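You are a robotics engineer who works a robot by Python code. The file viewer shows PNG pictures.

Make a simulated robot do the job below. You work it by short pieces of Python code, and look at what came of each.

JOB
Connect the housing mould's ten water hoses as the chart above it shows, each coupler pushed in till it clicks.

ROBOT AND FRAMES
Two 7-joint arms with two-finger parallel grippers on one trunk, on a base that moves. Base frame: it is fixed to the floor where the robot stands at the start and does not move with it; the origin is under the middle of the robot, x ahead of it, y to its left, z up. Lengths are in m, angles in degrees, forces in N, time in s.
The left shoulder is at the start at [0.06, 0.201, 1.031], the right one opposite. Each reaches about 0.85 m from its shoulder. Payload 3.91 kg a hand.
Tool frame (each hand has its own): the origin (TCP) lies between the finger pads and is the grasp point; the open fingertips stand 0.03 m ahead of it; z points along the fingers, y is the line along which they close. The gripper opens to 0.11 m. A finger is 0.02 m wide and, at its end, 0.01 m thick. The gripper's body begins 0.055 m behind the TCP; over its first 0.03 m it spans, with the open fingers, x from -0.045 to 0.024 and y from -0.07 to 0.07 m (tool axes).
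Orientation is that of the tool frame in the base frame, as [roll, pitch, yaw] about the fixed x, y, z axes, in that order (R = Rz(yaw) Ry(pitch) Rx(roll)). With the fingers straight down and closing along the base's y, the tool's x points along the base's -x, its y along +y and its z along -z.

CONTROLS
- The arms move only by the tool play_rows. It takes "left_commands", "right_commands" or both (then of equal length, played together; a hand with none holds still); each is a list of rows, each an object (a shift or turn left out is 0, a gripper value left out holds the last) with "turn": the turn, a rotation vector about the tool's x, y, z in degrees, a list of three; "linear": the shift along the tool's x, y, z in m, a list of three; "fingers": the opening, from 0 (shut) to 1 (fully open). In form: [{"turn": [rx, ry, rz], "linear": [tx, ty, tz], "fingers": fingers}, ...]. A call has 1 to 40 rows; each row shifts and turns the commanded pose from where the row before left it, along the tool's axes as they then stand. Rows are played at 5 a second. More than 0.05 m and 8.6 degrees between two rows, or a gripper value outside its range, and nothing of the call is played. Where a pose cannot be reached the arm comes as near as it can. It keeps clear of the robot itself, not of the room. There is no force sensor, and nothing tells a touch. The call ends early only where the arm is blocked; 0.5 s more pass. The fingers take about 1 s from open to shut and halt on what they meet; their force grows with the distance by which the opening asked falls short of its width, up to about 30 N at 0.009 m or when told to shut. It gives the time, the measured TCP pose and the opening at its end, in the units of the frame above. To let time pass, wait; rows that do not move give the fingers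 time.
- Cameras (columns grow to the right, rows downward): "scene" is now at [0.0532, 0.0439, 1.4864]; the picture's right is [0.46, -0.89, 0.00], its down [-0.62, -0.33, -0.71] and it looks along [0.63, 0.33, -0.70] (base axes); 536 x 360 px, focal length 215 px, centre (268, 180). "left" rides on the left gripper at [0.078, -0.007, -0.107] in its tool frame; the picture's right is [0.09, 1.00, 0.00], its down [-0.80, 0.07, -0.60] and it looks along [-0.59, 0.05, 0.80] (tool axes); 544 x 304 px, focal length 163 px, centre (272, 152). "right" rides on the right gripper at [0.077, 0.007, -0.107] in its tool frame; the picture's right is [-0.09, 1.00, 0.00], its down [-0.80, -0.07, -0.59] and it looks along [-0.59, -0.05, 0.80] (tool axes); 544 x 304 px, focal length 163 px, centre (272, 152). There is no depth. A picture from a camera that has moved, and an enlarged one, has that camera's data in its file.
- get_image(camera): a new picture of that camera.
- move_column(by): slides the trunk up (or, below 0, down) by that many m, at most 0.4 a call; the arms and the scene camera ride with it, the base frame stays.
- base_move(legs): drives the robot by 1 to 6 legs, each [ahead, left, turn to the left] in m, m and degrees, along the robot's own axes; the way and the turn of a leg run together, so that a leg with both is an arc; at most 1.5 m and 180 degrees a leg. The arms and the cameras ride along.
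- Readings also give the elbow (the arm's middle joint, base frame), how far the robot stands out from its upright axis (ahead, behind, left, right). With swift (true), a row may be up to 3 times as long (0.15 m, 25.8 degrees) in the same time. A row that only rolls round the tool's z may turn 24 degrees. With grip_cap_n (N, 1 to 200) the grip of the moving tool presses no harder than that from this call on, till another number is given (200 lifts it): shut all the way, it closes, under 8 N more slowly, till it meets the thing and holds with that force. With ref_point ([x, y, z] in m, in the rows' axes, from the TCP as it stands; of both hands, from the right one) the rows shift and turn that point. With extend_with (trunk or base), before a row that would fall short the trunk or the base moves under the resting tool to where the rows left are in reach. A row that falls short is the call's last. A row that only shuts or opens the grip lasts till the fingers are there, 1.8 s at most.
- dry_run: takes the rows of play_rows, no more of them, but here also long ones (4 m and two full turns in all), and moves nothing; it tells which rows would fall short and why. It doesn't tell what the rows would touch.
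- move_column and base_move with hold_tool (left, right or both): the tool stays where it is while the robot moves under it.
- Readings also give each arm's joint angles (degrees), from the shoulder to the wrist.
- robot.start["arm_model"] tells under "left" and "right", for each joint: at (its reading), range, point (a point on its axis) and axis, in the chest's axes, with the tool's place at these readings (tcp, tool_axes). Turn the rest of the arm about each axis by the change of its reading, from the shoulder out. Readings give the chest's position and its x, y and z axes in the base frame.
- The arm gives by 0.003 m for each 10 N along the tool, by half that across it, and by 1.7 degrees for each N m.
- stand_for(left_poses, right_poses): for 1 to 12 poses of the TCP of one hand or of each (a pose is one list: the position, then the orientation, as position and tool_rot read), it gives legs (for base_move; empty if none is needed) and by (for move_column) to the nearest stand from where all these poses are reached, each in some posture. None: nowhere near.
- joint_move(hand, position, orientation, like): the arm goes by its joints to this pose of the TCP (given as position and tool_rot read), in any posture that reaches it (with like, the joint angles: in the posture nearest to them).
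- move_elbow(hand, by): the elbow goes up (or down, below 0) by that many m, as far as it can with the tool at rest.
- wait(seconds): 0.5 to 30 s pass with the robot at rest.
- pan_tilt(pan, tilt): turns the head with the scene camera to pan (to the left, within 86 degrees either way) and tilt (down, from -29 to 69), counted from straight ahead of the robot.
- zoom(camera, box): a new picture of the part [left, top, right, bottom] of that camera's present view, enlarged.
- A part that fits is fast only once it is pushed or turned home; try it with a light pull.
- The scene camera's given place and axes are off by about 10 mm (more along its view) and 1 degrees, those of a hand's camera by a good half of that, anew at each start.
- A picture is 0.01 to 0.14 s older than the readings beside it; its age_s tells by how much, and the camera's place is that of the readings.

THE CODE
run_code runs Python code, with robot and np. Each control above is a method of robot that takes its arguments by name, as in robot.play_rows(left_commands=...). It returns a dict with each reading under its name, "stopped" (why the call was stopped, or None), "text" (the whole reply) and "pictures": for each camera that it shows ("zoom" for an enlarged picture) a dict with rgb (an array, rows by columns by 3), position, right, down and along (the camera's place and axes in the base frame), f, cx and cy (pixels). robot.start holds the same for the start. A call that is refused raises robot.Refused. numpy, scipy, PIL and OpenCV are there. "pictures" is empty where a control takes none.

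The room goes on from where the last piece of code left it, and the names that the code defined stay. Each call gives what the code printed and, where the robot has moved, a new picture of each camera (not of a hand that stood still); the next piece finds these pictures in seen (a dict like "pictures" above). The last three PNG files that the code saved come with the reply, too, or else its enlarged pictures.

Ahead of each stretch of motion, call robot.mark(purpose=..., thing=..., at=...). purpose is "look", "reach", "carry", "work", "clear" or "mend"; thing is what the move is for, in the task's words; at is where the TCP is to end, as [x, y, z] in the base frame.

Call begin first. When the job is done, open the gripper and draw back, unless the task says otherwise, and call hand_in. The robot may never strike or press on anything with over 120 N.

Request:
begin()

```text
The code runs in /workdir/runs/start0.
clock: 0.0
left_position: [0.2621, 0.3605, 1.2651]
left_tool_rot: [-180.0, -0.1, 180.0]
left_opening: 0.1102
left_joint angles: [39.3, -15.6, 25.3, 76.9, -13.8, 111.5, -20.3]
left_elbow: [-0.0102, 0.2609, 1.3551]
right_position: [0.3093, 0.0082, 1.2748]
right_tool_rot: [-180.0, -0.1, -179.9]
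right_opening: 0.1099
right_joint angles: [-40.3, 21.8, 22.8, 63.0, -18.9, 114.0, 57.8]
right_elbow: [0.1548, -0.2318, 1.3562]
trunk travel left (down, up): [-0.475, 0.115]
robot x, y, heading: [0.0008, 0.002, 0.0]
stands out: [0.36, 0.287, 0.43, 0.311]
chest position: [0.0006, 0.0006, 1.0304]
chest axes: [[1.0, 0.0, -0.0009], [0.0, 1.0, -0.0006], [0.0009, 0.0006, 1.0]]
head pan, tilt: [27.7, 44.5]
at 0 s; pictures: scene, right, left
```

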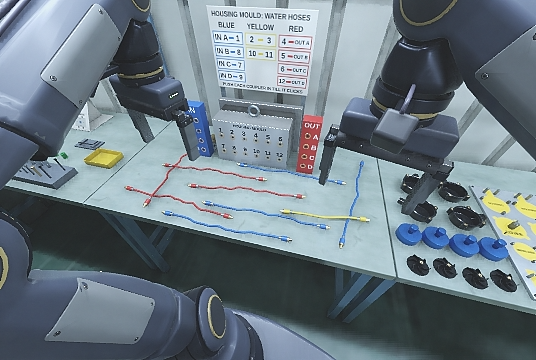

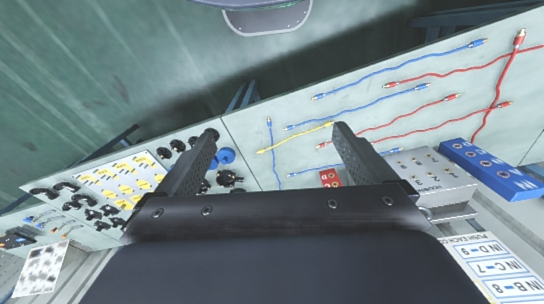

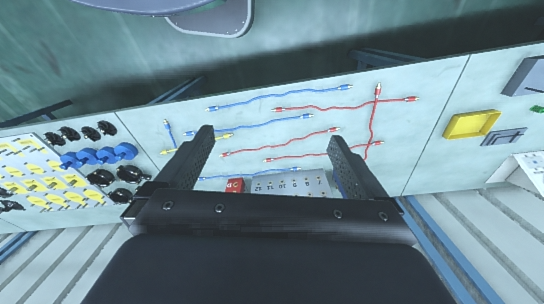

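```python
import json
print(robot.start.keys())
print(json.dumps(robot.start['arm_model'],default=str)[:5000])
for k,v in robot.start['pictures'].items(): print(k,{a:b for a,b in v.items() if a!='rgb'})
r=robot.zoom(camera='scene',box=[190,0,340,100])
r=robot.zoom(camera='scene',box=[180,90,340,190])
r=robot.zoom(camera='scene',box=[110,130,390,270])
```

```text
dict_keys(['stopped', 'text', 'clock', 'left_position', 'left_tool_rot', 'left_opening', 'left_joint angles', 'left_elbow', 'right_position', 'right_tool_rot', 'right_opening', 'right_joint angles', 'right_elbow', 'trunk travel left (down, up)', 'robot x, y, heading', 'stands out', 'chest position', 'chest axes', 'head pan, tilt', 'pictures', 'arm_model'])
{"left": {"at": [39.33, -15.63, 25.3, 76.92, -13.75, 111.53, -20.28], "range": [[-129.0, 129.0], [-84.0, 118.0], [-147.0, 147.0], [2.0, 152.0], [-164.0, 164.0], [-115.0, 115.0], [-172.0, 172.0]], "point": [[0.0592, 0.1457, -0.1508], [0.0591, 0.2007, 0.0004], [0.0379, 0.2179, 0.0981], [-0.0116, 0.2579, 0.3259], [0.0755, 0.2901, 0.3627], [0.2605, 0.3584, 0.4407], [0.2606, 0.3585, 0.3707]], "axis": [[-0.0008, 0.3423, 0.9396], [-0.6336, 0.7267, -0.2653], [0.2093, -0.1692, -0.9631], [-0.2546, 0.9415, -0.2207], [-0.8723, -0.3221, -0.3679], [-0.3465, 0.938, 0.0004], [-0.0008, -0.0007, 1.0]], "slides": [false, false, false, false, false, false, false], "tcp": [0.2607, 0.3586, 0.2357], "tool_axes": [[-1.0, 0.0002, -0.0008], [0.0002, 1.0, 0.0007], [0.0008, 0.0007, -1.0]]}, "right": {"at": [-40.28, 21.77, 22.8, 62.99, -18.89, 114.0, 57.8], "range": [[-129.0, 129.0], [-84.0, 118.0], [-147.0, 147.0], [2.0, 152.0], [-164.0, 164.0], [-115.0, 115.0], [-172.0, 172.0]], "point": [[0.0592, -0.1468, -0.151], [0.0591, -0.2021, 0.0001], [0.0877, -0.2116, 0.097], [0.1545, -0.2338, 0.3229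], [0.2031, -0.1566, 0.3636], [0.3064, 0.0072, 0.4501], [0.3064, 0.0073, 0.3801]], "axis": [[0.0008, 0.3435, -0.9392], [-0.6467, 0.7165, 0.2615], [0.2822, -0.0938, 0.9548], [-0.8708, 0.3927, 0.2959], [0.4869, 0.7725, 0.4077], [-0.846, 0.5332, 0.0002], [0.0003, 0.001, -1.0]], "slides": [false, false, false, false, false, false, false], "tcp": [0.3065, 0.0074, 0.2451], "tool_axes": [[-1.0, 0.0003, -0.0003], [0.0003, 1.0, 0.001], [0.0003, 0.001, -1.0]]}}
scene {'position': array([0.0532, 0.0439, 1.4864]), 'right': array([ 4.646e-01, -8.855e-01,  2.000e-04]), 'down': array([-0.6212, -0.3261, -0.7126]), 'along': array([ 0.6311,  0.331 , -0.7016]), 'f': 214.7, 'cx': 268.0, 'cy': 180.0, 'age_s': 0.017}
right {'position': array([0.2313, 0.0163, 1.3825]), 'right': array([ 8.90e-02,  9.96e-01, -7.00e-04]), 'down': array([ 0.8024, -0.0714,  0.5925]), 'along': array([ 0.5901, -0.0533, -0.8056]), 'f': 163.1, 'cx': 272.0, 'cy': 152.0, 'age_s': 0.038}
left {'position': array([0.1847, 0.3522, 1.3722]), 'right': array([-0.0877,  0.9961, -0.0014]), 'down': array([0.8014, 0.0715, 0.5937]), 'along': array([ 0.5916,  0.0511, -0.8047]), 'f': 163.1, 'cx': 272.0, 'cy': 152.0, 'age_s': 0.031}
at 0 s; pictures: 002_zoom.png, 003_zoom.png, 004_zoom.png
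```

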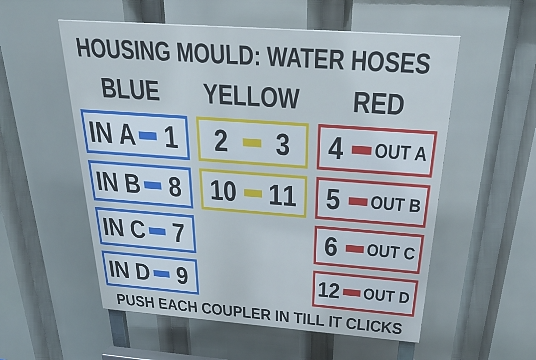

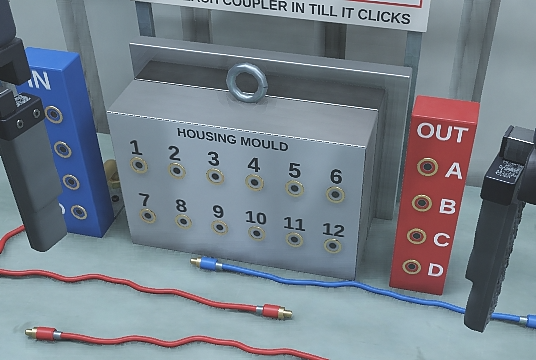

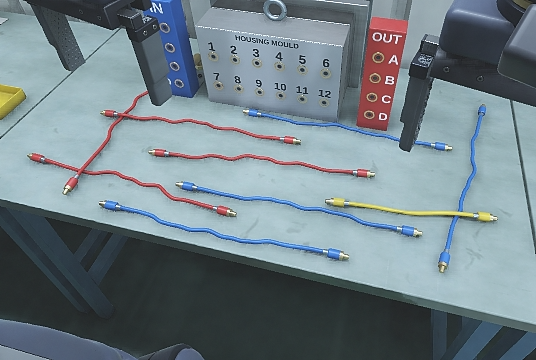

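```python
r=robot.zoom(camera='scene',box=[170,100,260,160])
r=robot.zoom(camera='left',box=[230,60,440,200])
r=robot.zoom(camera='right',box=[330,20,544,220])
```

```text
at 0 s; pictures: 005_zoom.png, 006_zoom.png, 007_zoom.png
```

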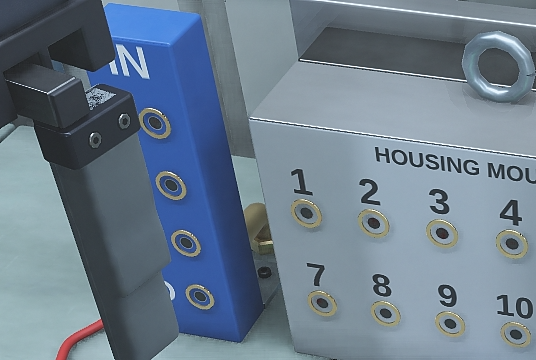

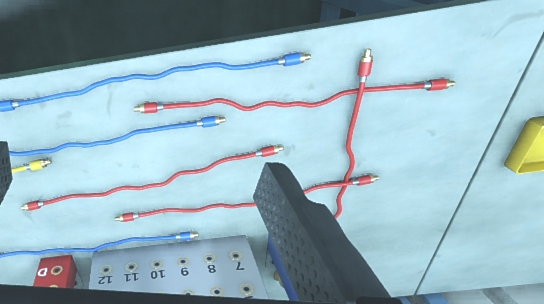

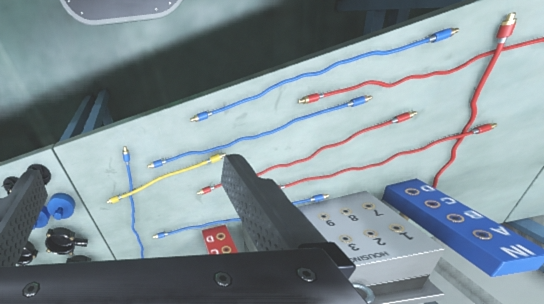

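```python
r=robot.zoom(camera='scene',box=[0,70,210,210])
r=robot.zoom(camera='scene',box=[300,120,536,300])
r=robot.zoom(camera='left',box=[380,30,544,220])
```

```text
at 0 s; pictures: 008_zoom.png, 009_zoom.png, 010_zoom.png
```

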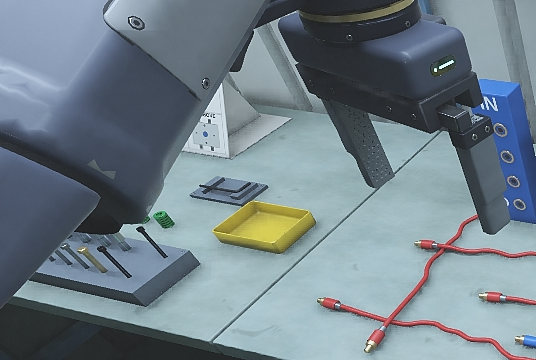

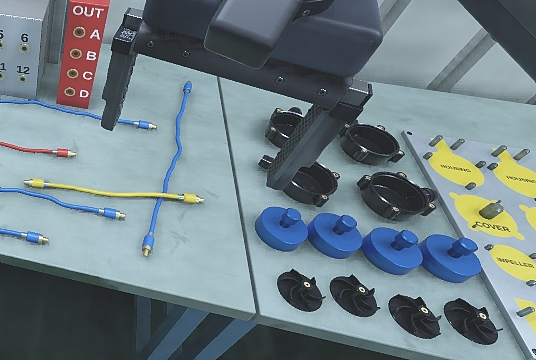

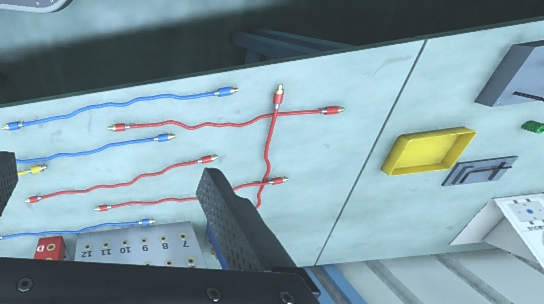

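```python
r=robot.zoom(camera='left',box=[100,90,300,215])
r=robot.zoom(camera='right',box=[180,80,400,220])
r=robot.zoom(camera='right',box=[0,110,230,304])
```

```text
at 0 s; pictures: 011_zoom.png, 012_zoom.png, 013_zoom.png
```

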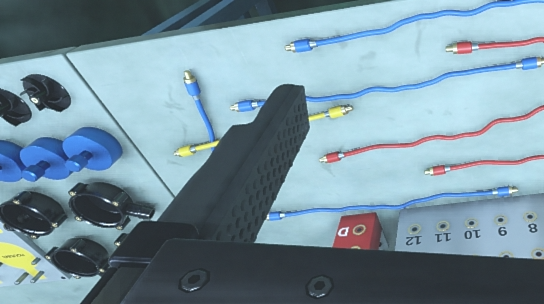

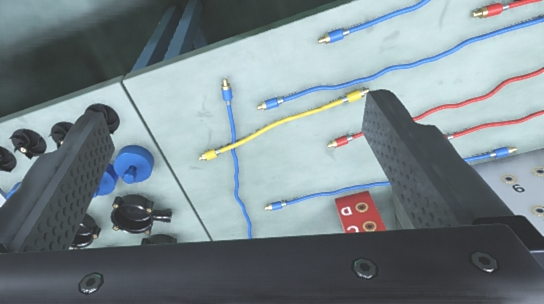

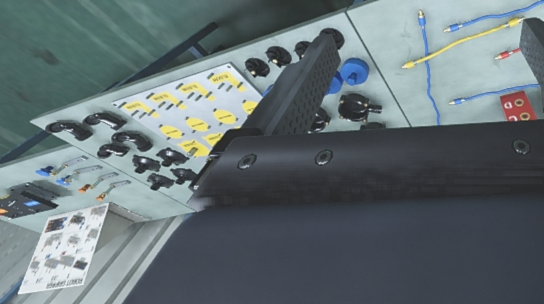

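```python
r=robot.zoom(camera='scene',box=[198,122,238,150])
r=robot.zoom(camera='scene',box=[270,100,360,190])
r=robot.zoom(camera='right',box=[390,130,544,250])
```

```text
at 0 s; pictures: 014_zoom.png, 015_zoom.png, 016_zoom.png
```

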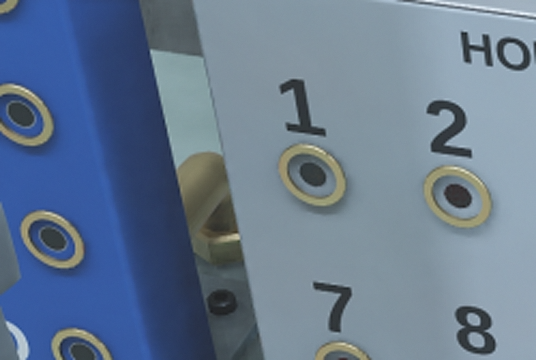

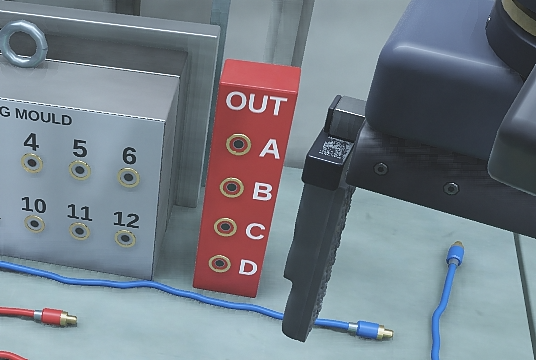

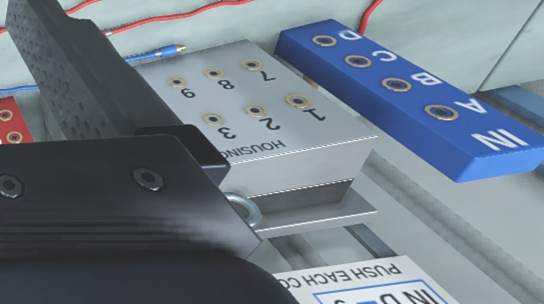

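```python
import cv2
from PIL import Image
from scipy.spatial.transform import Rotation as Rot
np.set_printoptions(precision=4,suppress=True,linewidth=160)
def ray(p,u,v):
    d=np.array(p['along'])+np.array(p['right'])*(u-p['cx'])/p['f']+np.array(p['down'])*(v-p['cy'])/p['f']
    return np.array(p['position'],float),d/np.linalg.norm(d)
def proj(p,X):
    d=np.array(X)-p['position']
    z=d@p['along']
    return np.array([p['cx']+p['f']*(d@p['right'])/z,p['cy']+p['f']*(d@p['down'])/z]).T
def tri(obs):
    A=np.zeros((3,3));b=np.zeros(3)
    rs=[ray(*o) for o in obs]
    for o,d in rs:
        M=np.eye(3)-np.outer(d,d);A+=M;b+=M@o
    X=np.linalg.solve(A,b)
    return X,[float(np.linalg.norm((np.eye(3)-np.outer(d,d))@(X-o))) for o,d in rs]
def onz(p,u,v,z):
    o,d=ray(p,u,v);return o+d*(z-o[2])/d[2]
def Z(cam,box):
    return robot.zoom(camera=cam,box=list(map(float,box)))['pictures']['zoom']
s1=Z('scene',[180,90,340,190]); s2=Z('scene',[110,130,390,270]); l1=Z('left',[230,60,440,200]); r1=Z('right',[330,20,544,220]);r2=Z('right',[390,130,544,250])
print({k:v for k,v in s1.items() if k!='rgb'},s1['rgb'].shape)
print('p7',tri([(s1,147,215),(l1,238,268),(r2,253,76)]))
print('p1',tri([(s1,139,165),(l1,248,289),(r2,297,101)]))
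print('p9',tri([(s1,220,226),(l1,185,273),(r2,177,82)]))
print('p12',tri([(s1,334,246),(l1,106,268)]))
print('INA',tri([(s1,54,114),(r2,441,113)]))
print('IND',tri([(s1,79,212),(r2,325,40)]))
print('OUTD',tri([(s1,411,267),(l1,57,270)]))
print('blue end',tri([(s2,106,205),(l1,294,59),(r1,443,35)]))
print('red end',tri([(s2,70,186),(l1,365,68),(r1,507,29)]))
print('red end',tri([(s2,158,153),(l1,269,151),(r1,403,117)]))
print('red end',tri([(s2,227,211),(l1,148,107),(r1,311,98)]))
```

```text
{'position': array([0.0532, 0.0439, 1.4864]), 'right': array([ 0.4646, -0.8855,  0.0002]), 'down': array([-0.6212, -0.3261, -0.7126]), 'along': array([ 0.6311,  0.331 , -0.7016]), 'f': 719.2, 'cx': 294.8, 'cy': 314.0, 'age_s': 0.017} (360, 536, 3)
p7 (array([0.6936, 0.6067, 0.8761]), [0.010352275573965822, 0.006366518338276128, 0.004428711027044903])
p1 (array([0.68  , 0.6026, 0.9532]), [0.006660359258870345, 0.004357526731050806, 0.003104202711993243])
p9 (array([0.709 , 0.499 , 0.8778]), [0.004779171556043191, 0.010469867874075374, 0.009354328633554185])
p12 (array([0.7239, 0.3397, 0.8849]), [0.005076409288626492, 0.005076409288626595])
INA (array([0.6683, 0.7266, 1.0044]), [0.003463912815496806, 0.0034639128154964143])
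IND (array([0.6629, 0.7209, 0.8482]), [0.005049530088003202, 0.0050495300880031265])
OUTD (array([0.7484, 0.2393, 0.8729]), [0.002754447607270791, 0.002754447607270885])
blue end (array([0.3066, 0.6005, 0.8296]), [0.010321820510703928, 0.003504489827720912, 0.007017496766957501])
red end (array([0.3093, 0.712 , 0.8256]), [0.0059818854115083935, 0.0028307276076648498, 0.0035218892401695854])
red end (array([0.4616, 0.6113, 0.8279]), [0.008188512909028698, 0.0028975528616333544, 0.005680954314020954])
red end (array([0.4027, 0.3911, 0.827 ]), [0.005202624039293446, 0.0028314579705866223, 0.003740533821599703])
at 0 s; pictures: 019_zoom.png, 020_zoom.png, 021_zoom.png
```

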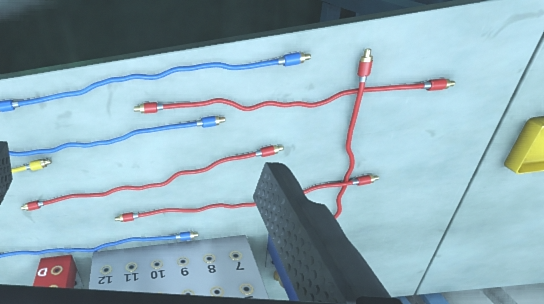

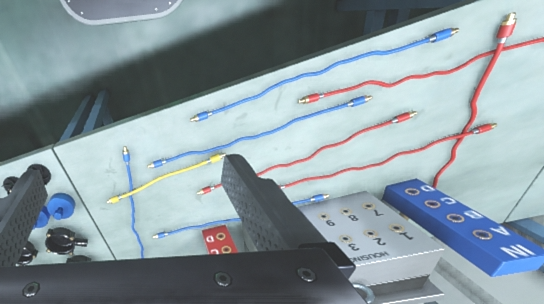

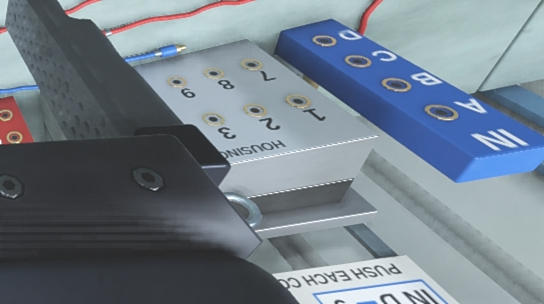

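```python
def ortho(p,z,x0,x1,y0,y1,res=0.002):
    xs=np.arange(x1,x0,-res);ys=np.arange(y1,y0,-res)
    Xg,Yg=np.meshgrid(xs,ys,indexing='ij')
    P=np.stack([Xg,Yg,np.full_like(Xg,z)],-1).reshape(-1,3)
    uv=proj(p,P).astype(np.float32).reshape(len(xs),len(ys),2)
    im=cv2.remap(np.ascontiguousarray(p['rgb']),uv[...,0]-0.5,uv[...,1]-0.5,cv2.INTER_CUBIC)
    for x in np.arange(np.ceil(x0*10)/10,x1,0.1):
        r=int(round((x1-x)/res));cv2.line(im,(0,r),(8,r),(255,255,0),1);cv2.putText(im,'%.1f'%x,(10,r+4),0,0.4,(255,255,0),1)
    for y in np.arange(np.ceil(y0*10)/10,y1,0.1):
        c=int(round((y1-y)/res));cv2.line(im,(c,0),(c,8),(255,255,0),1);cv2.putText(im,'%.1f'%y,(c-10,20),0,0.4,(255,255,0),1)
    return im
def save(im,n): Image.fromarray(im).save(n)
sc=robot.get_image(camera='scene')['pictures']['scene']
sA=Z('scene',[60,70,420,310])
save(ortho(sA,0.82,0.1,1.0,-0.3,1.2,0.0015),'o1.png')
lA=Z('left',[120,40,500,252])
save(ortho(lA,0.82,0.1,1.0,-0.3,1.2,0.0015),'o2.png')
```

```text
at 0 s; pictures: o1.png, o2.png
```

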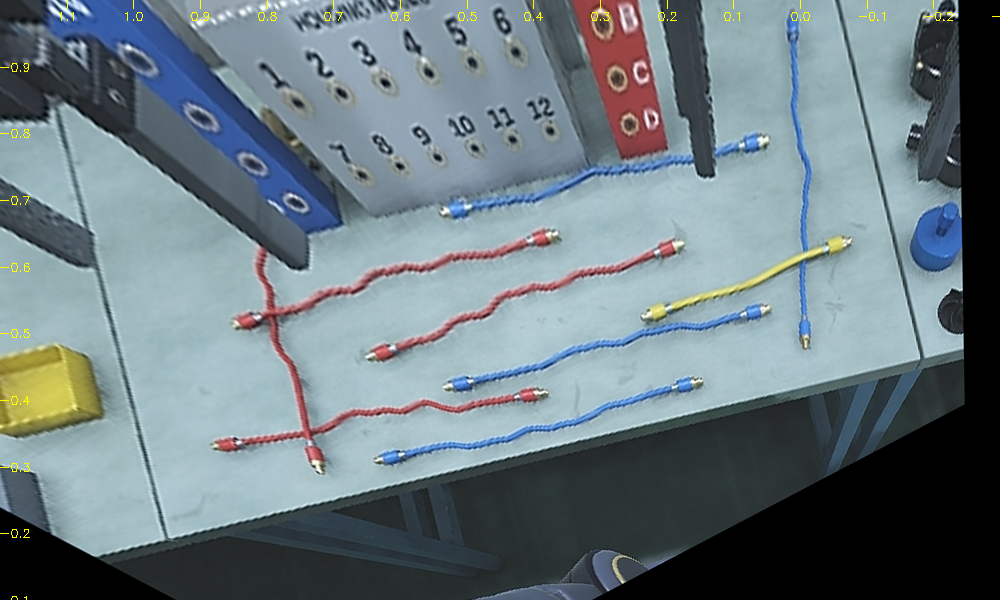

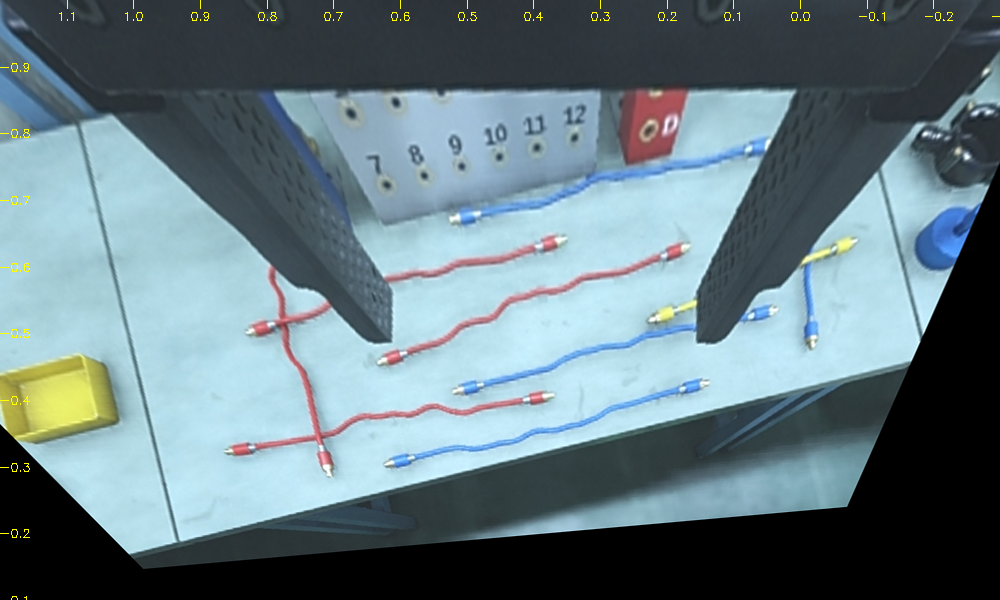

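```python
from scipy.optimize import least_squares
AM=robot.start['arm_model']
def rotv(a,ang):
    a=np.asarray(a,float);a=a/np.linalg.norm(a)
    K=np.array([[0,-a[2],a[1]],[a[2],0,-a[0]],[-a[1],a[0],0]])
    return np.eye(3)+np.sin(ang)*K+(1-np.cos(ang))*K@K
def fk(h,q,full=False):
    m=AM[h];R=np.eye(3);t=np.zeros(3);pts=[];axs=[]
    for i in range(7):
        p=np.array(m['point'][i]);a=np.array(m['axis'][i])
        pts.append(R@p+t);axs.append(R@a/np.linalg.norm(a))
        Ri=rotv(a,np.radians(q[i]-m['at'][i]))
        t=t+R@(p-Ri@p);R=R@Ri
    P=R@np.array(m['tcp'])+t;RT=R@np.array(m['tool_axes']).T
    return (P,RT,np.array(pts),np.array(axs)) if full else (P,RT)
def ik(h,P,R,q0,it=60,w=0.02):
    rg=np.array(AM[h]['range']);q=np.array(q0,float)
    for k in range(it):
        p,r,pts,axs=fk(h,q,True)
        e=np.r_[P-p,0.3*Rot.from_matrix(R@r.T).as_rotvec()]
        if np.linalg.norm(e)<2e-4:break
        J=np.vstack([np.cross(axs,p-pts).T,0.3*axs.T])
        act=np.ones(7)
        for _ in range(3):
            Ja=J*act
            dq=Ja.T@np.linalg.solve(Ja@Ja.T+w*w*np.eye(6),e)
            dq=np.degrees(dq);s=np.abs(dq).max()
            if s>15:dq*=15/s
            bad=((q+dq<rg[:,0]+1)|(q+dq>rg[:,1]-1))&(act>0)
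            if not bad.any():break
            act[bad]=0
        q=np.clip(q+dq,rg[:,0]+1,rg[:,1]-1)
    return q,np.linalg.norm(e)
def Rtool(head,tilt):
    # fingers lean by tilt toward the heading; camera is behind
    R0=np.array([[-1,0,0],[0,1,0],[0,0,-1.]])
    return rotv([0,0,1],np.radians(head))@rotv([0,1,0],-np.radians(tilt))@R0
print(Rtool(0,35))
for h in ['left','right']:
    print(h,fk(h,np.zeros(7),True)[2], fk(h,np.zeros(7))[0])
    q=np.array(AM[h]['at'])
    for zc in [1.03,1.12]:
      for D in [0.70,0.75]:
        out=[]
        for (dx,y,z,hd) in [(0.03,0.25,0.87,0),(0.03,0.25,1.03,0),(0.03,0,0.88,0),(0.03,-0.14,0.88,0),(0.03,-0.25,0.87,0),(0.03,-0.25,1.03,0),(0.35,0.24,0.84,90),(0.35,-0.22,0.84,-90),(0.27,0.12,0.84,90),(0.27,0.0,0.84,-90),(0.03,0.05,0.84,90),(0.12,0.42,0.84,90),(0.03,-0.42,0.84,-90),(-0.12,-0.5,0.84,-10)]:
            qq,e=ik(h,np.array([D-dx,y,z-zc]),Rtool(hd,35),q,200)
            out.append(int(e*1000))
        print(zc,D,out)
```

```text
[[-0.8192  0.      0.5736]
 [ 0.      1.      0.    ]
 [-0.5736  0.     -0.8192]]
left [[ 0.0592  0.1457 -0.1508]
 [ 0.059   0.2007  0.0004]
 [ 0.059   0.2354  0.0957]
 [ 0.0588  0.3164  0.3179]
 [ 0.0587  0.3506  0.4118]
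 [ 0.0585  0.4232  0.6111]
 [ 0.0584  0.4472  0.6768]] [0.0583 0.4934 0.8037]
1.03 0.7 [0, 0, 0, 0, 17, 33, 0, 0, 0, 0, 20, 0, 127, 256]
1.03 0.75 [0, 0, 0, 0, 52, 66, 0, 0, 0, 0, 53, 0, 158, 294]
1.12 0.7 [0, 0, 0, 0, 20, 24, 0, 0, 0, 0, 24, 0, 134, 269]
1.12 0.75 [0, 0, 0, 0, 54, 52, 0, 0, 0, 0, 63, 0, 165, 299]
right [[ 0.0592 -0.1468 -0.151 ]
 [ 0.0591 -0.2021  0.0001]
 [ 0.059  -0.2369  0.0954]
 [ 0.0588 -0.3182  0.3176]
 [ 0.0588 -0.3525  0.4114]
 [ 0.0586 -0.4254  0.6106]
 [ 0.0585 -0.4494  0.6764]] [ 0.0583 -0.4958  0.8032]
1.03 0.7 [20, 36, 0, 0, 0, 0, 0, 0, 0, 0, 0, 66, 0, 51]
1.03 0.75 [49, 64, 0, 0, 0, 0, 0, 0, 0, 0, 22, 100, 17, 88]
1.12 0.7 [24, 24, 0, 0, 0, 0, 0, 0, 0, 0, 0, 73, 0, 59]
1.12 0.75 [54, 53, 0, 0, 0, 0, 0, 0, 0, 0, 34, 108, 24, 97]
at 0 s; pictures: none, as the robot has not moved
```

```python
robot.mark(purpose='reach',thing='water hoses on the bench before the housing mould',at=[0.33,0.39,1.275])
r=robot.base_move(legs=[[0.06,0.302,13.4]])
print(r['text'])
r=robot.pan_tilt(pan=0,tilt=48)
print(r['text'])
```

```text
clock: 2.4
left_position: [0.1975, 0.719, 1.265]
left_tool_rot: [-179.8, 0.0, -166.7]
left_opening: 0.1102
left_joint angles: [39.3, -15.5, 25.3, 76.8, -13.8, 111.6, -20.3]
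left_elbow: [-0.0451, 0.5583, 1.3603]
right_position: [0.3225, 0.3883, 1.2759]
right_tool_rot: [-180.0, -0.2, -166.7]
right_opening: 0.1099
right_joint angles: [-40.3, 21.9, 22.8, 62.8, -18.9, 114.1, 57.8]
right_elbow: [0.2306, 0.1193, 1.3574]
trunk travel left (down, up): [-0.475, 0.115]
robot x, y, heading: [0.0238, 0.3065, 13.3]
stands out: [0.361, 0.287, 0.431, 0.31]
chest position: [0.0243, 0.3085, 1.0306]
chest axes: [[0.9729, 0.2313, -0.0009], [-0.2313, 0.9729, -0.0009], [0.0007, 0.0011, 1.0]]
head pan, tilt: [27.7, 44.5]
clock: 3.7
left_position: [0.197, 0.719, 1.2666]
left_tool_rot: [-179.8, 0.0, -166.8]
left_opening: 0.1102
left_joint angles: [39.3, -15.5, 25.3, 76.8, -13.8, 111.6, -20.3]
left_elbow: [-0.0451, 0.5583, 1.3603]
right_position: [0.3224, 0.3877, 1.2759]
right_tool_rot: [179.9, -0.2, -166.7]
right_opening: 0.1099
right_joint angles: [-40.3, 21.9, 22.8, 62.8, -18.9, 114.1, 57.8]
right_elbow: [0.2306, 0.1193, 1.3574]
trunk travel left (down, up): [-0.475, 0.115]
robot x, y, heading: [0.0238, 0.3063, 13.3]
stands out: [0.361, 0.287, 0.43, 0.311]
chest position: [0.0243, 0.308, 1.0306]
chest axes: [[0.9729, 0.2311, -0.0009], [-0.2311, 0.9729, -0.0006], [0.0007, 0.0008, 1.0]]
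head pan, tilt: [-0.1, 48.0]
at 4 s; pictures: scene, right, left
```

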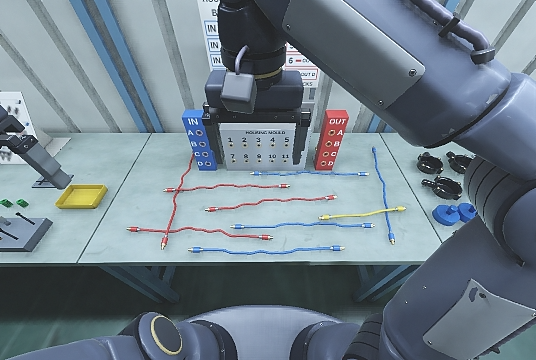

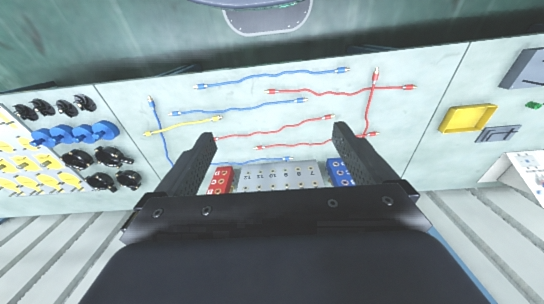

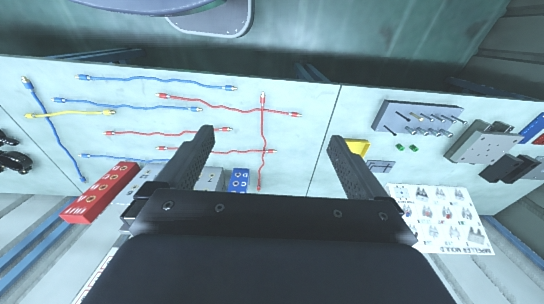

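```python
sB=Z('scene',[120,100,420,280])
sC=Z('scene',[170,100,270,185])
lB=Z('left',[190,130,320,215])
```

```text
at 4 s; pictures: 028_zoom.png, 029_zoom.png, 030_zoom.png
```

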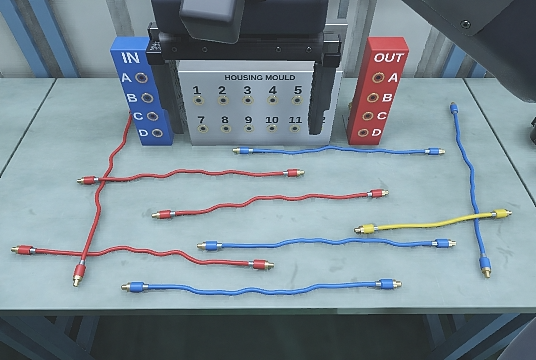

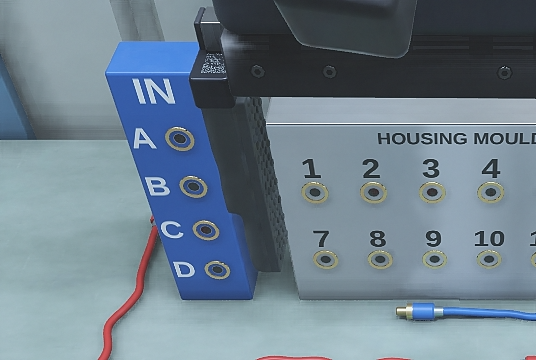

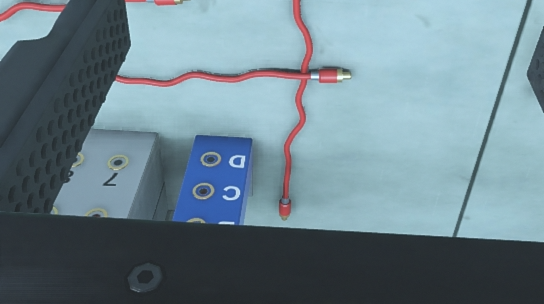

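```python
robot.mark(purpose='look',thing='second yellow hose',at=[0.3224,0.3877,1.2759])
r=robot.pan_tilt(pan=-62,tilt=32)
pr=robot.get_image(camera='scene')['pictures']['scene']
save(cv2.resize(pr['rgb'],None,fx=2,fy=2,interpolation=cv2.INTER_CUBIC),'a.png')
a=Z('left',[340,70,544,230]); save(cv2.resize(a['rgb'],None,fx=2,fy=2,interpolation=cv2.INTER_CUBIC),'b.png')
a=Z('right',[0,60,200,230]); save(cv2.resize(a['rgb'],None,fx=2,fy=2,interpolation=cv2.INTER_CUBIC),'c.png')
```

```text
at 5 s; pictures: scene, a.png, b.png, c.png
```

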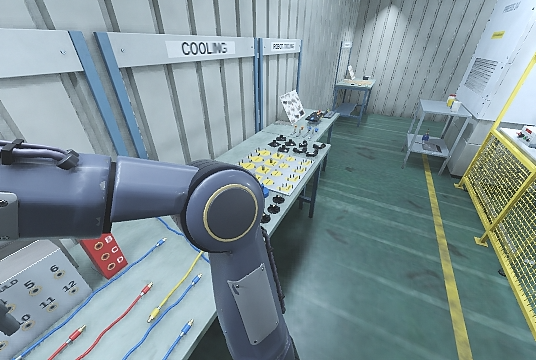

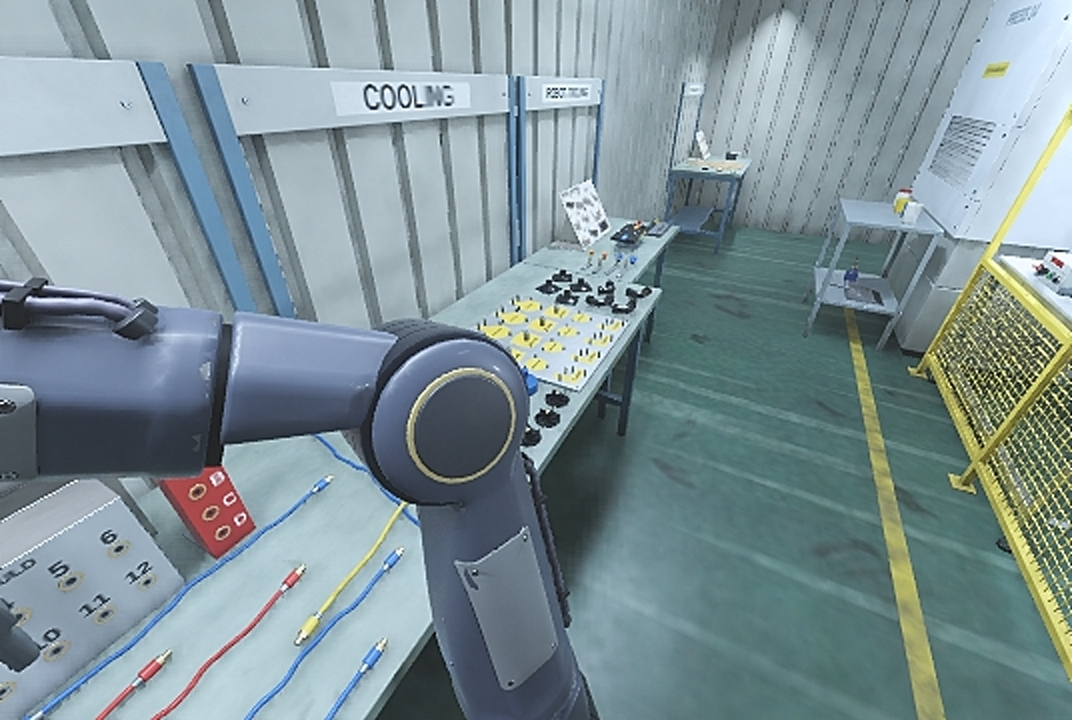

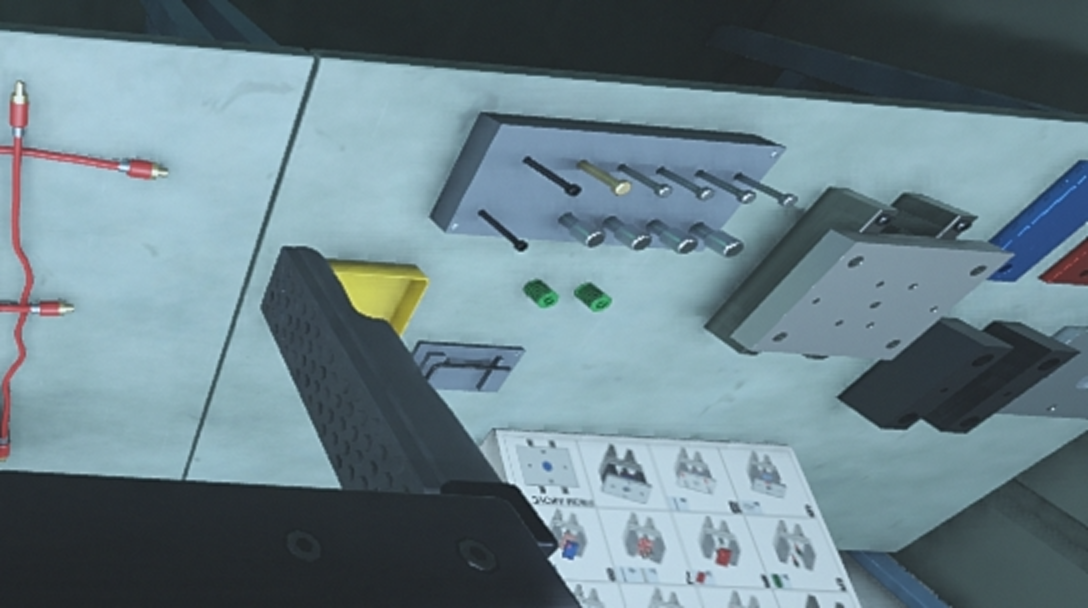

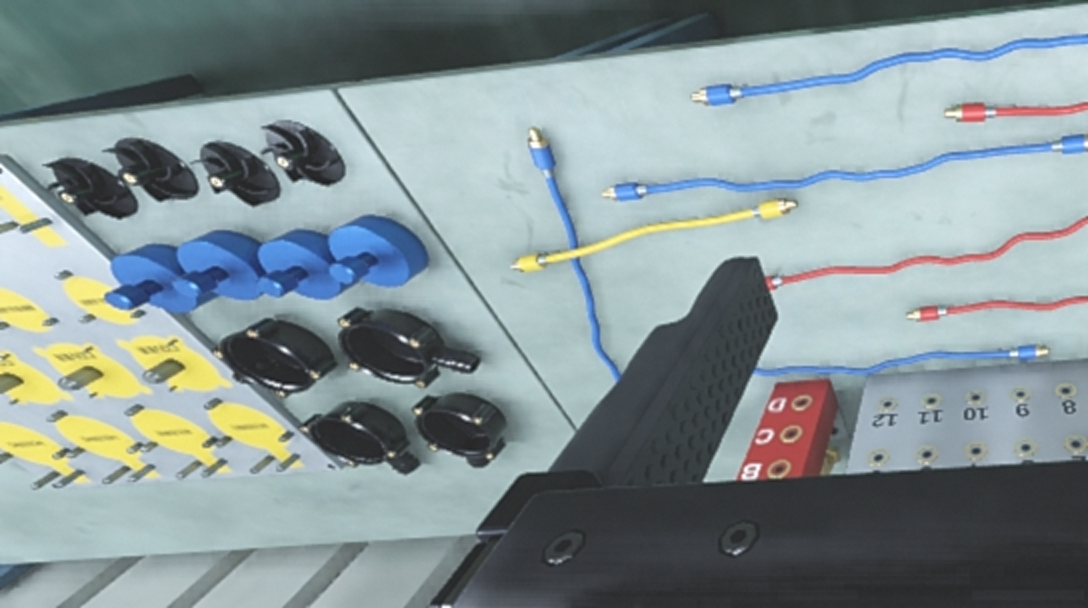

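```python
a=Z('scene',[385,80,495,175])
a=Z('scene',[310,55,400,125])
a=Z('scene',[255,85,355,175])
```

```text
at 5 s; pictures: 036_zoom.png, 037_zoom.png, 038_zoom.png
```

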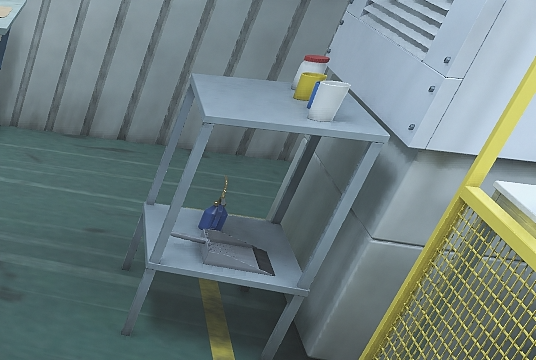

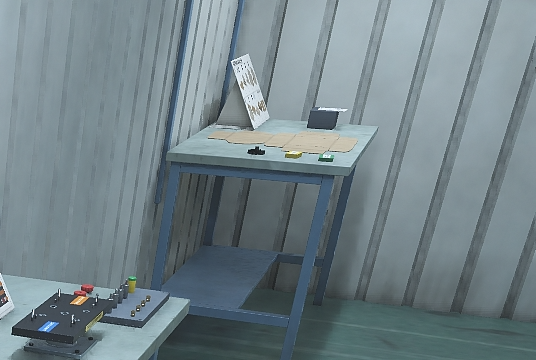

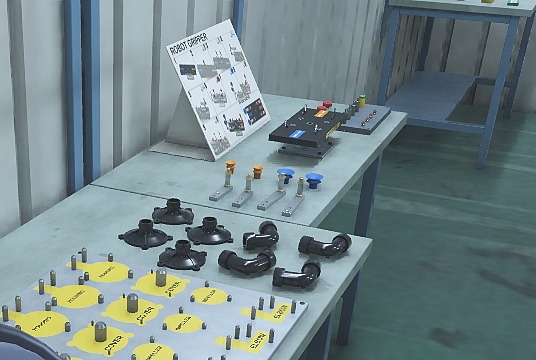

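```python
r=robot.pan_tilt(pan=65,tilt=32)
pl=robot.get_image(camera='scene')['pictures']['scene']
save(cv2.resize(pl['rgb'],None,fx=2,fy=2,interpolation=cv2.INTER_CUBIC),'a.png')
```

```text
at 8 s; pictures: scene, a.png
```

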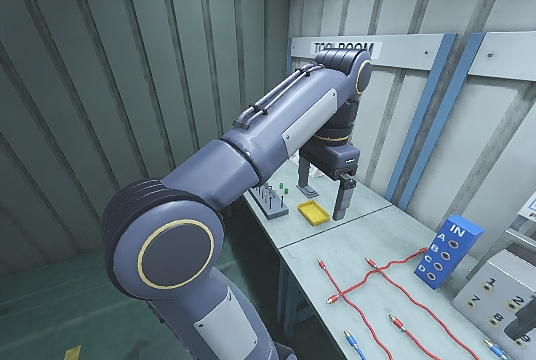

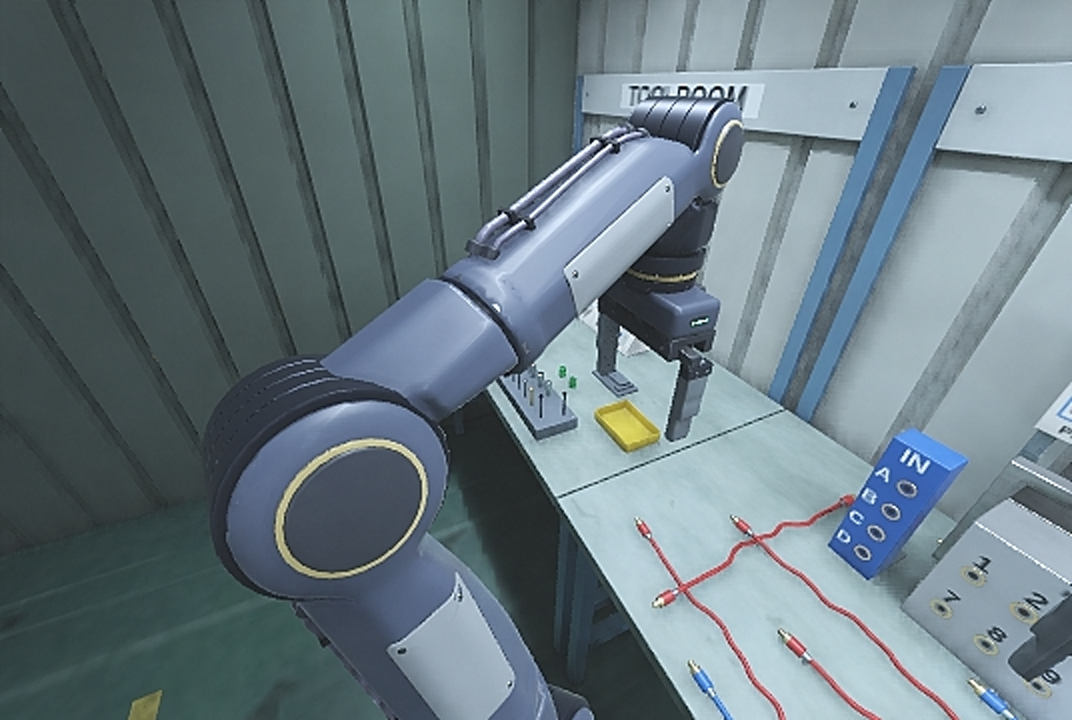

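```python
r=robot.pan_tilt(pan=0,tilt=50)
a=Z('scene',[310,185,410,235])
a=Z('scene',[100,240,420,330])
im=(255*(a['rgb']/255.)**0.5).astype(np.uint8); save(im,'a.png')
a=Z('right',[100,0,460,90]);im=(255*(a['rgb']/255.)**0.5).astype(np.uint8); save(im,'b.png')
a=Z('scene',[310,180,410,235]);save(a['rgb'],'c.png')
```

```text
at 10 s; pictures: scene, a.png, b.png, c.png
```

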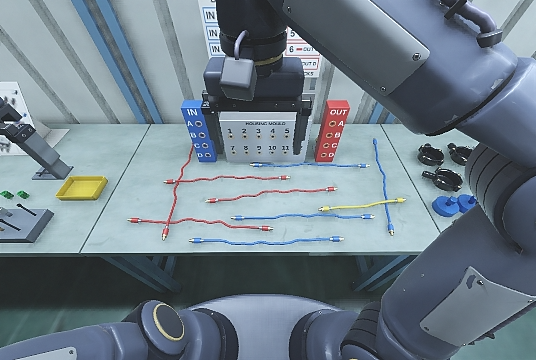

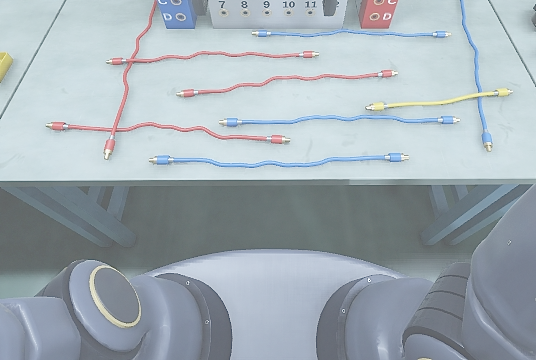

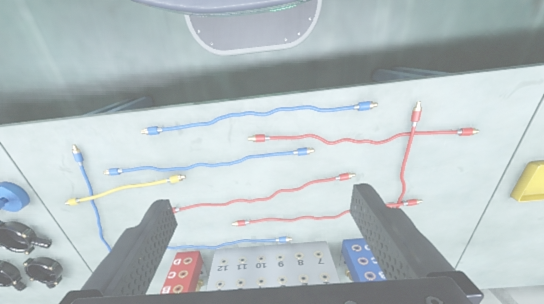

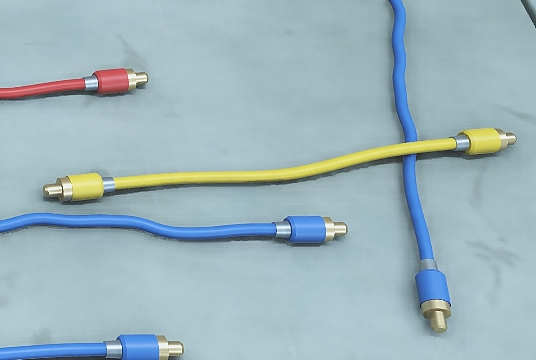

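```python
HB=13.35; OB=np.array([0.0238,0.3063,0.]); RB=rotv([0,0,1],np.radians(HB))
def toB(X): return (np.asarray(X)-OB)@RB
def toW(X): return np.asarray(X)@RB.T+OB
def camB(p):
    q=dict(p);q['position']=toB(p['position'])
    for k in ['right','down','along']:q[k]=np.asarray(p[k])@RB
    return q
def ZB(cam,box): return camB(Z(cam,box))
def stitched(cam,box,nx,ny):
    # mosaic of enlarged pictures as one pinhole picture
    return None
s3=ZB('scene',[115,110,415,260]); r3=ZB('right',[130,55,430,200]); l3=ZB('left',[10,60,320,205])
save(ortho(s3,0.825,0.25,1.0,-0.65,0.65,0.00125),'o1.png')
save(ortho(r3,0.825,0.25,1.0,-0.65,0.65,0.00125),'o2.png')
save(ortho(l3,0.825,0.25,1.0,-0.65,0.65,0.00125),'o3.png')
```

```text
at 10 s; pictures: o1.png, o2.png, o3.png
```

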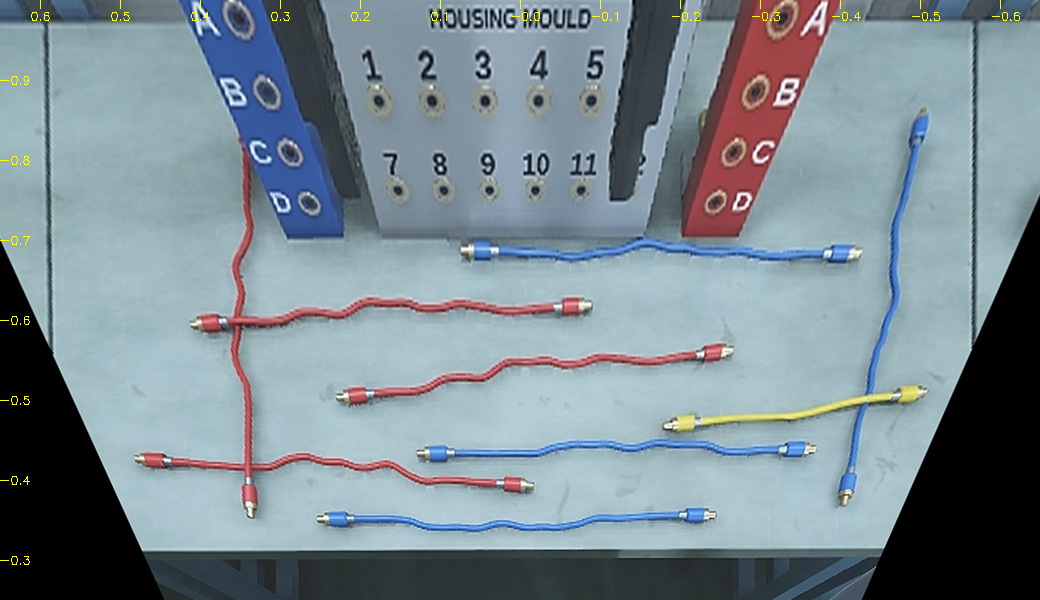

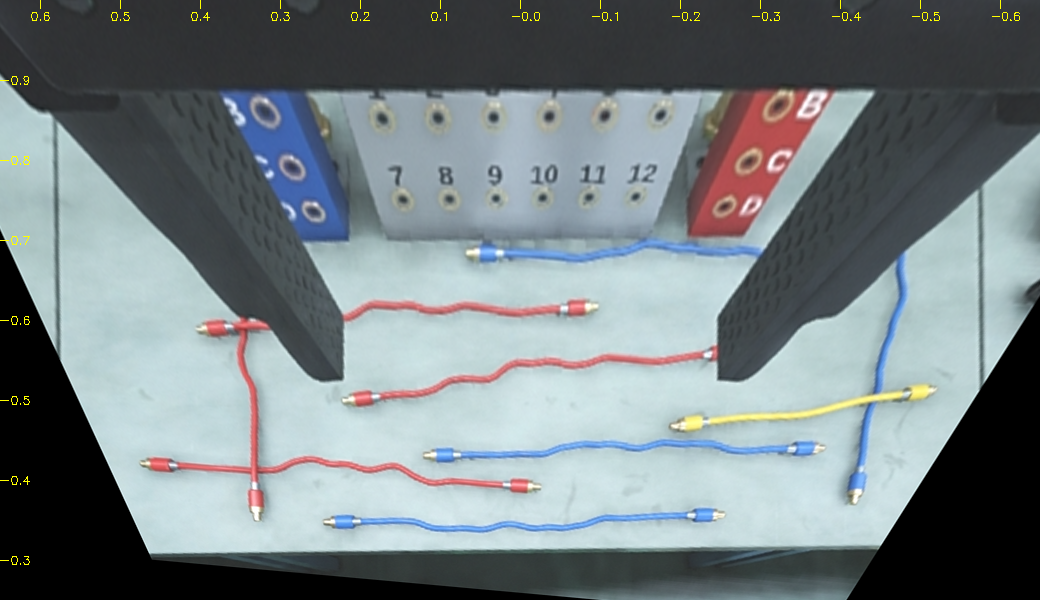

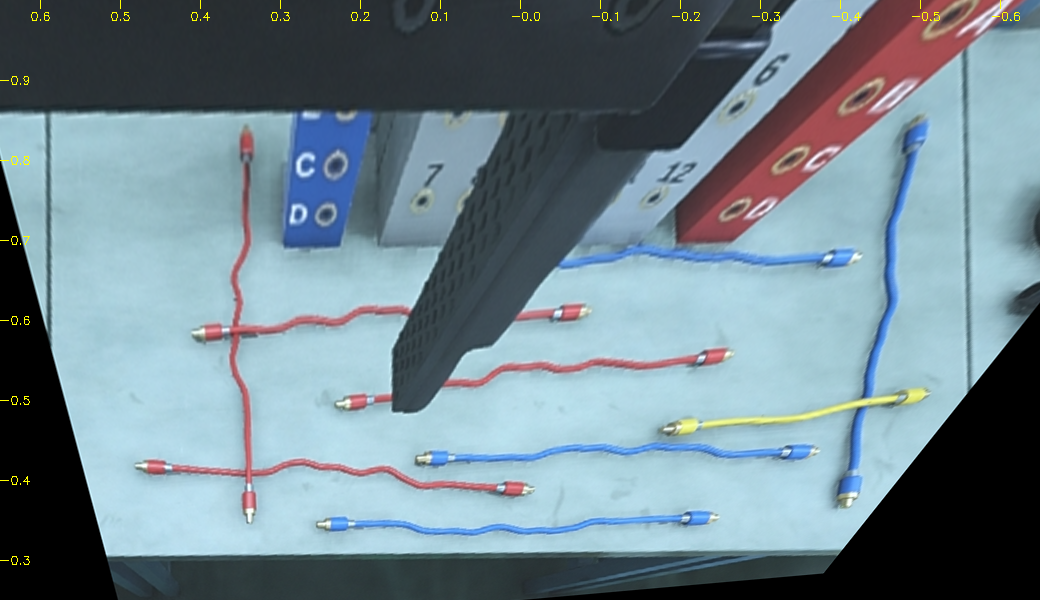

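```python
SIZE={'scene':(536,360),'left':(544,304),'right':(544,304)}
def hi(cam,box,s=6):
    W,H=SIZE[cam];bw,bh=W/s,H/s
    x0,y0,x1,y1=box
    base=None
    nx=int(np.ceil((x1-x0)/(bw-3)));ny=int(np.ceil((y1-y0)/(bh-3)))
    out=np.zeros((int((y1-y0)*s),int((x1-x0)*s),3),np.float32);wt=np.zeros(out.shape[:2],np.float32)
    f0={'scene':214.7,'left':163.1,'right':163.1}[cam]
    F=f0*s;CX=(W/2-x0)*s;CY=(H/2-y0)*s
    for j in range(ny):
        for i in range(nx):
            a=min(max(x0-1+i*(bw-3),0),W-bw);b=min(max(y0-1+j*(bh-3),0),H-bh)
            p=Z(cam,[a,b,a+bw,b+bh]);base=p
            k=F/p['f']
            M=np.array([[k,0,CX-0.5-k*(p['cx']-0.5)],[0,k,CY-0.5-k*(p['cy']-0.5)]])
            im=cv2.warpAffine(p['rgb'].astype(np.float32),M,out.shape[1::-1],flags=cv2.INTER_LINEAR,borderMode=cv2.BORDER_REPLICATE)
            m=cv2.warpAffine(np.ones(p['rgb'].shape[:2],np.float32),M,out.shape[1::-1],flags=cv2.INTER_NEAREST)
            out+=im*m[...,None];wt+=m
    q=camB(base);q.update(rgb=(out/np.maximum(wt,1)[...,None]).astype(np.uint8),f=F,cx=CX,cy=CY,cam=cam)
    return q
import time
t=time.time()
S0=hi('scene',[175,98,355,172]);R0=hi('right',[200,140,365,195]);L0=hi('left',[55,140,275,225],5)
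print(time.time()-t)
save(S0['rgb'],'a.png');save(R0['rgb'],'b.png');save(L0['rgb'],'c.png')
```

```text
17.00424861907959
at 10 s; pictures: a.png, b.png, c.png
```

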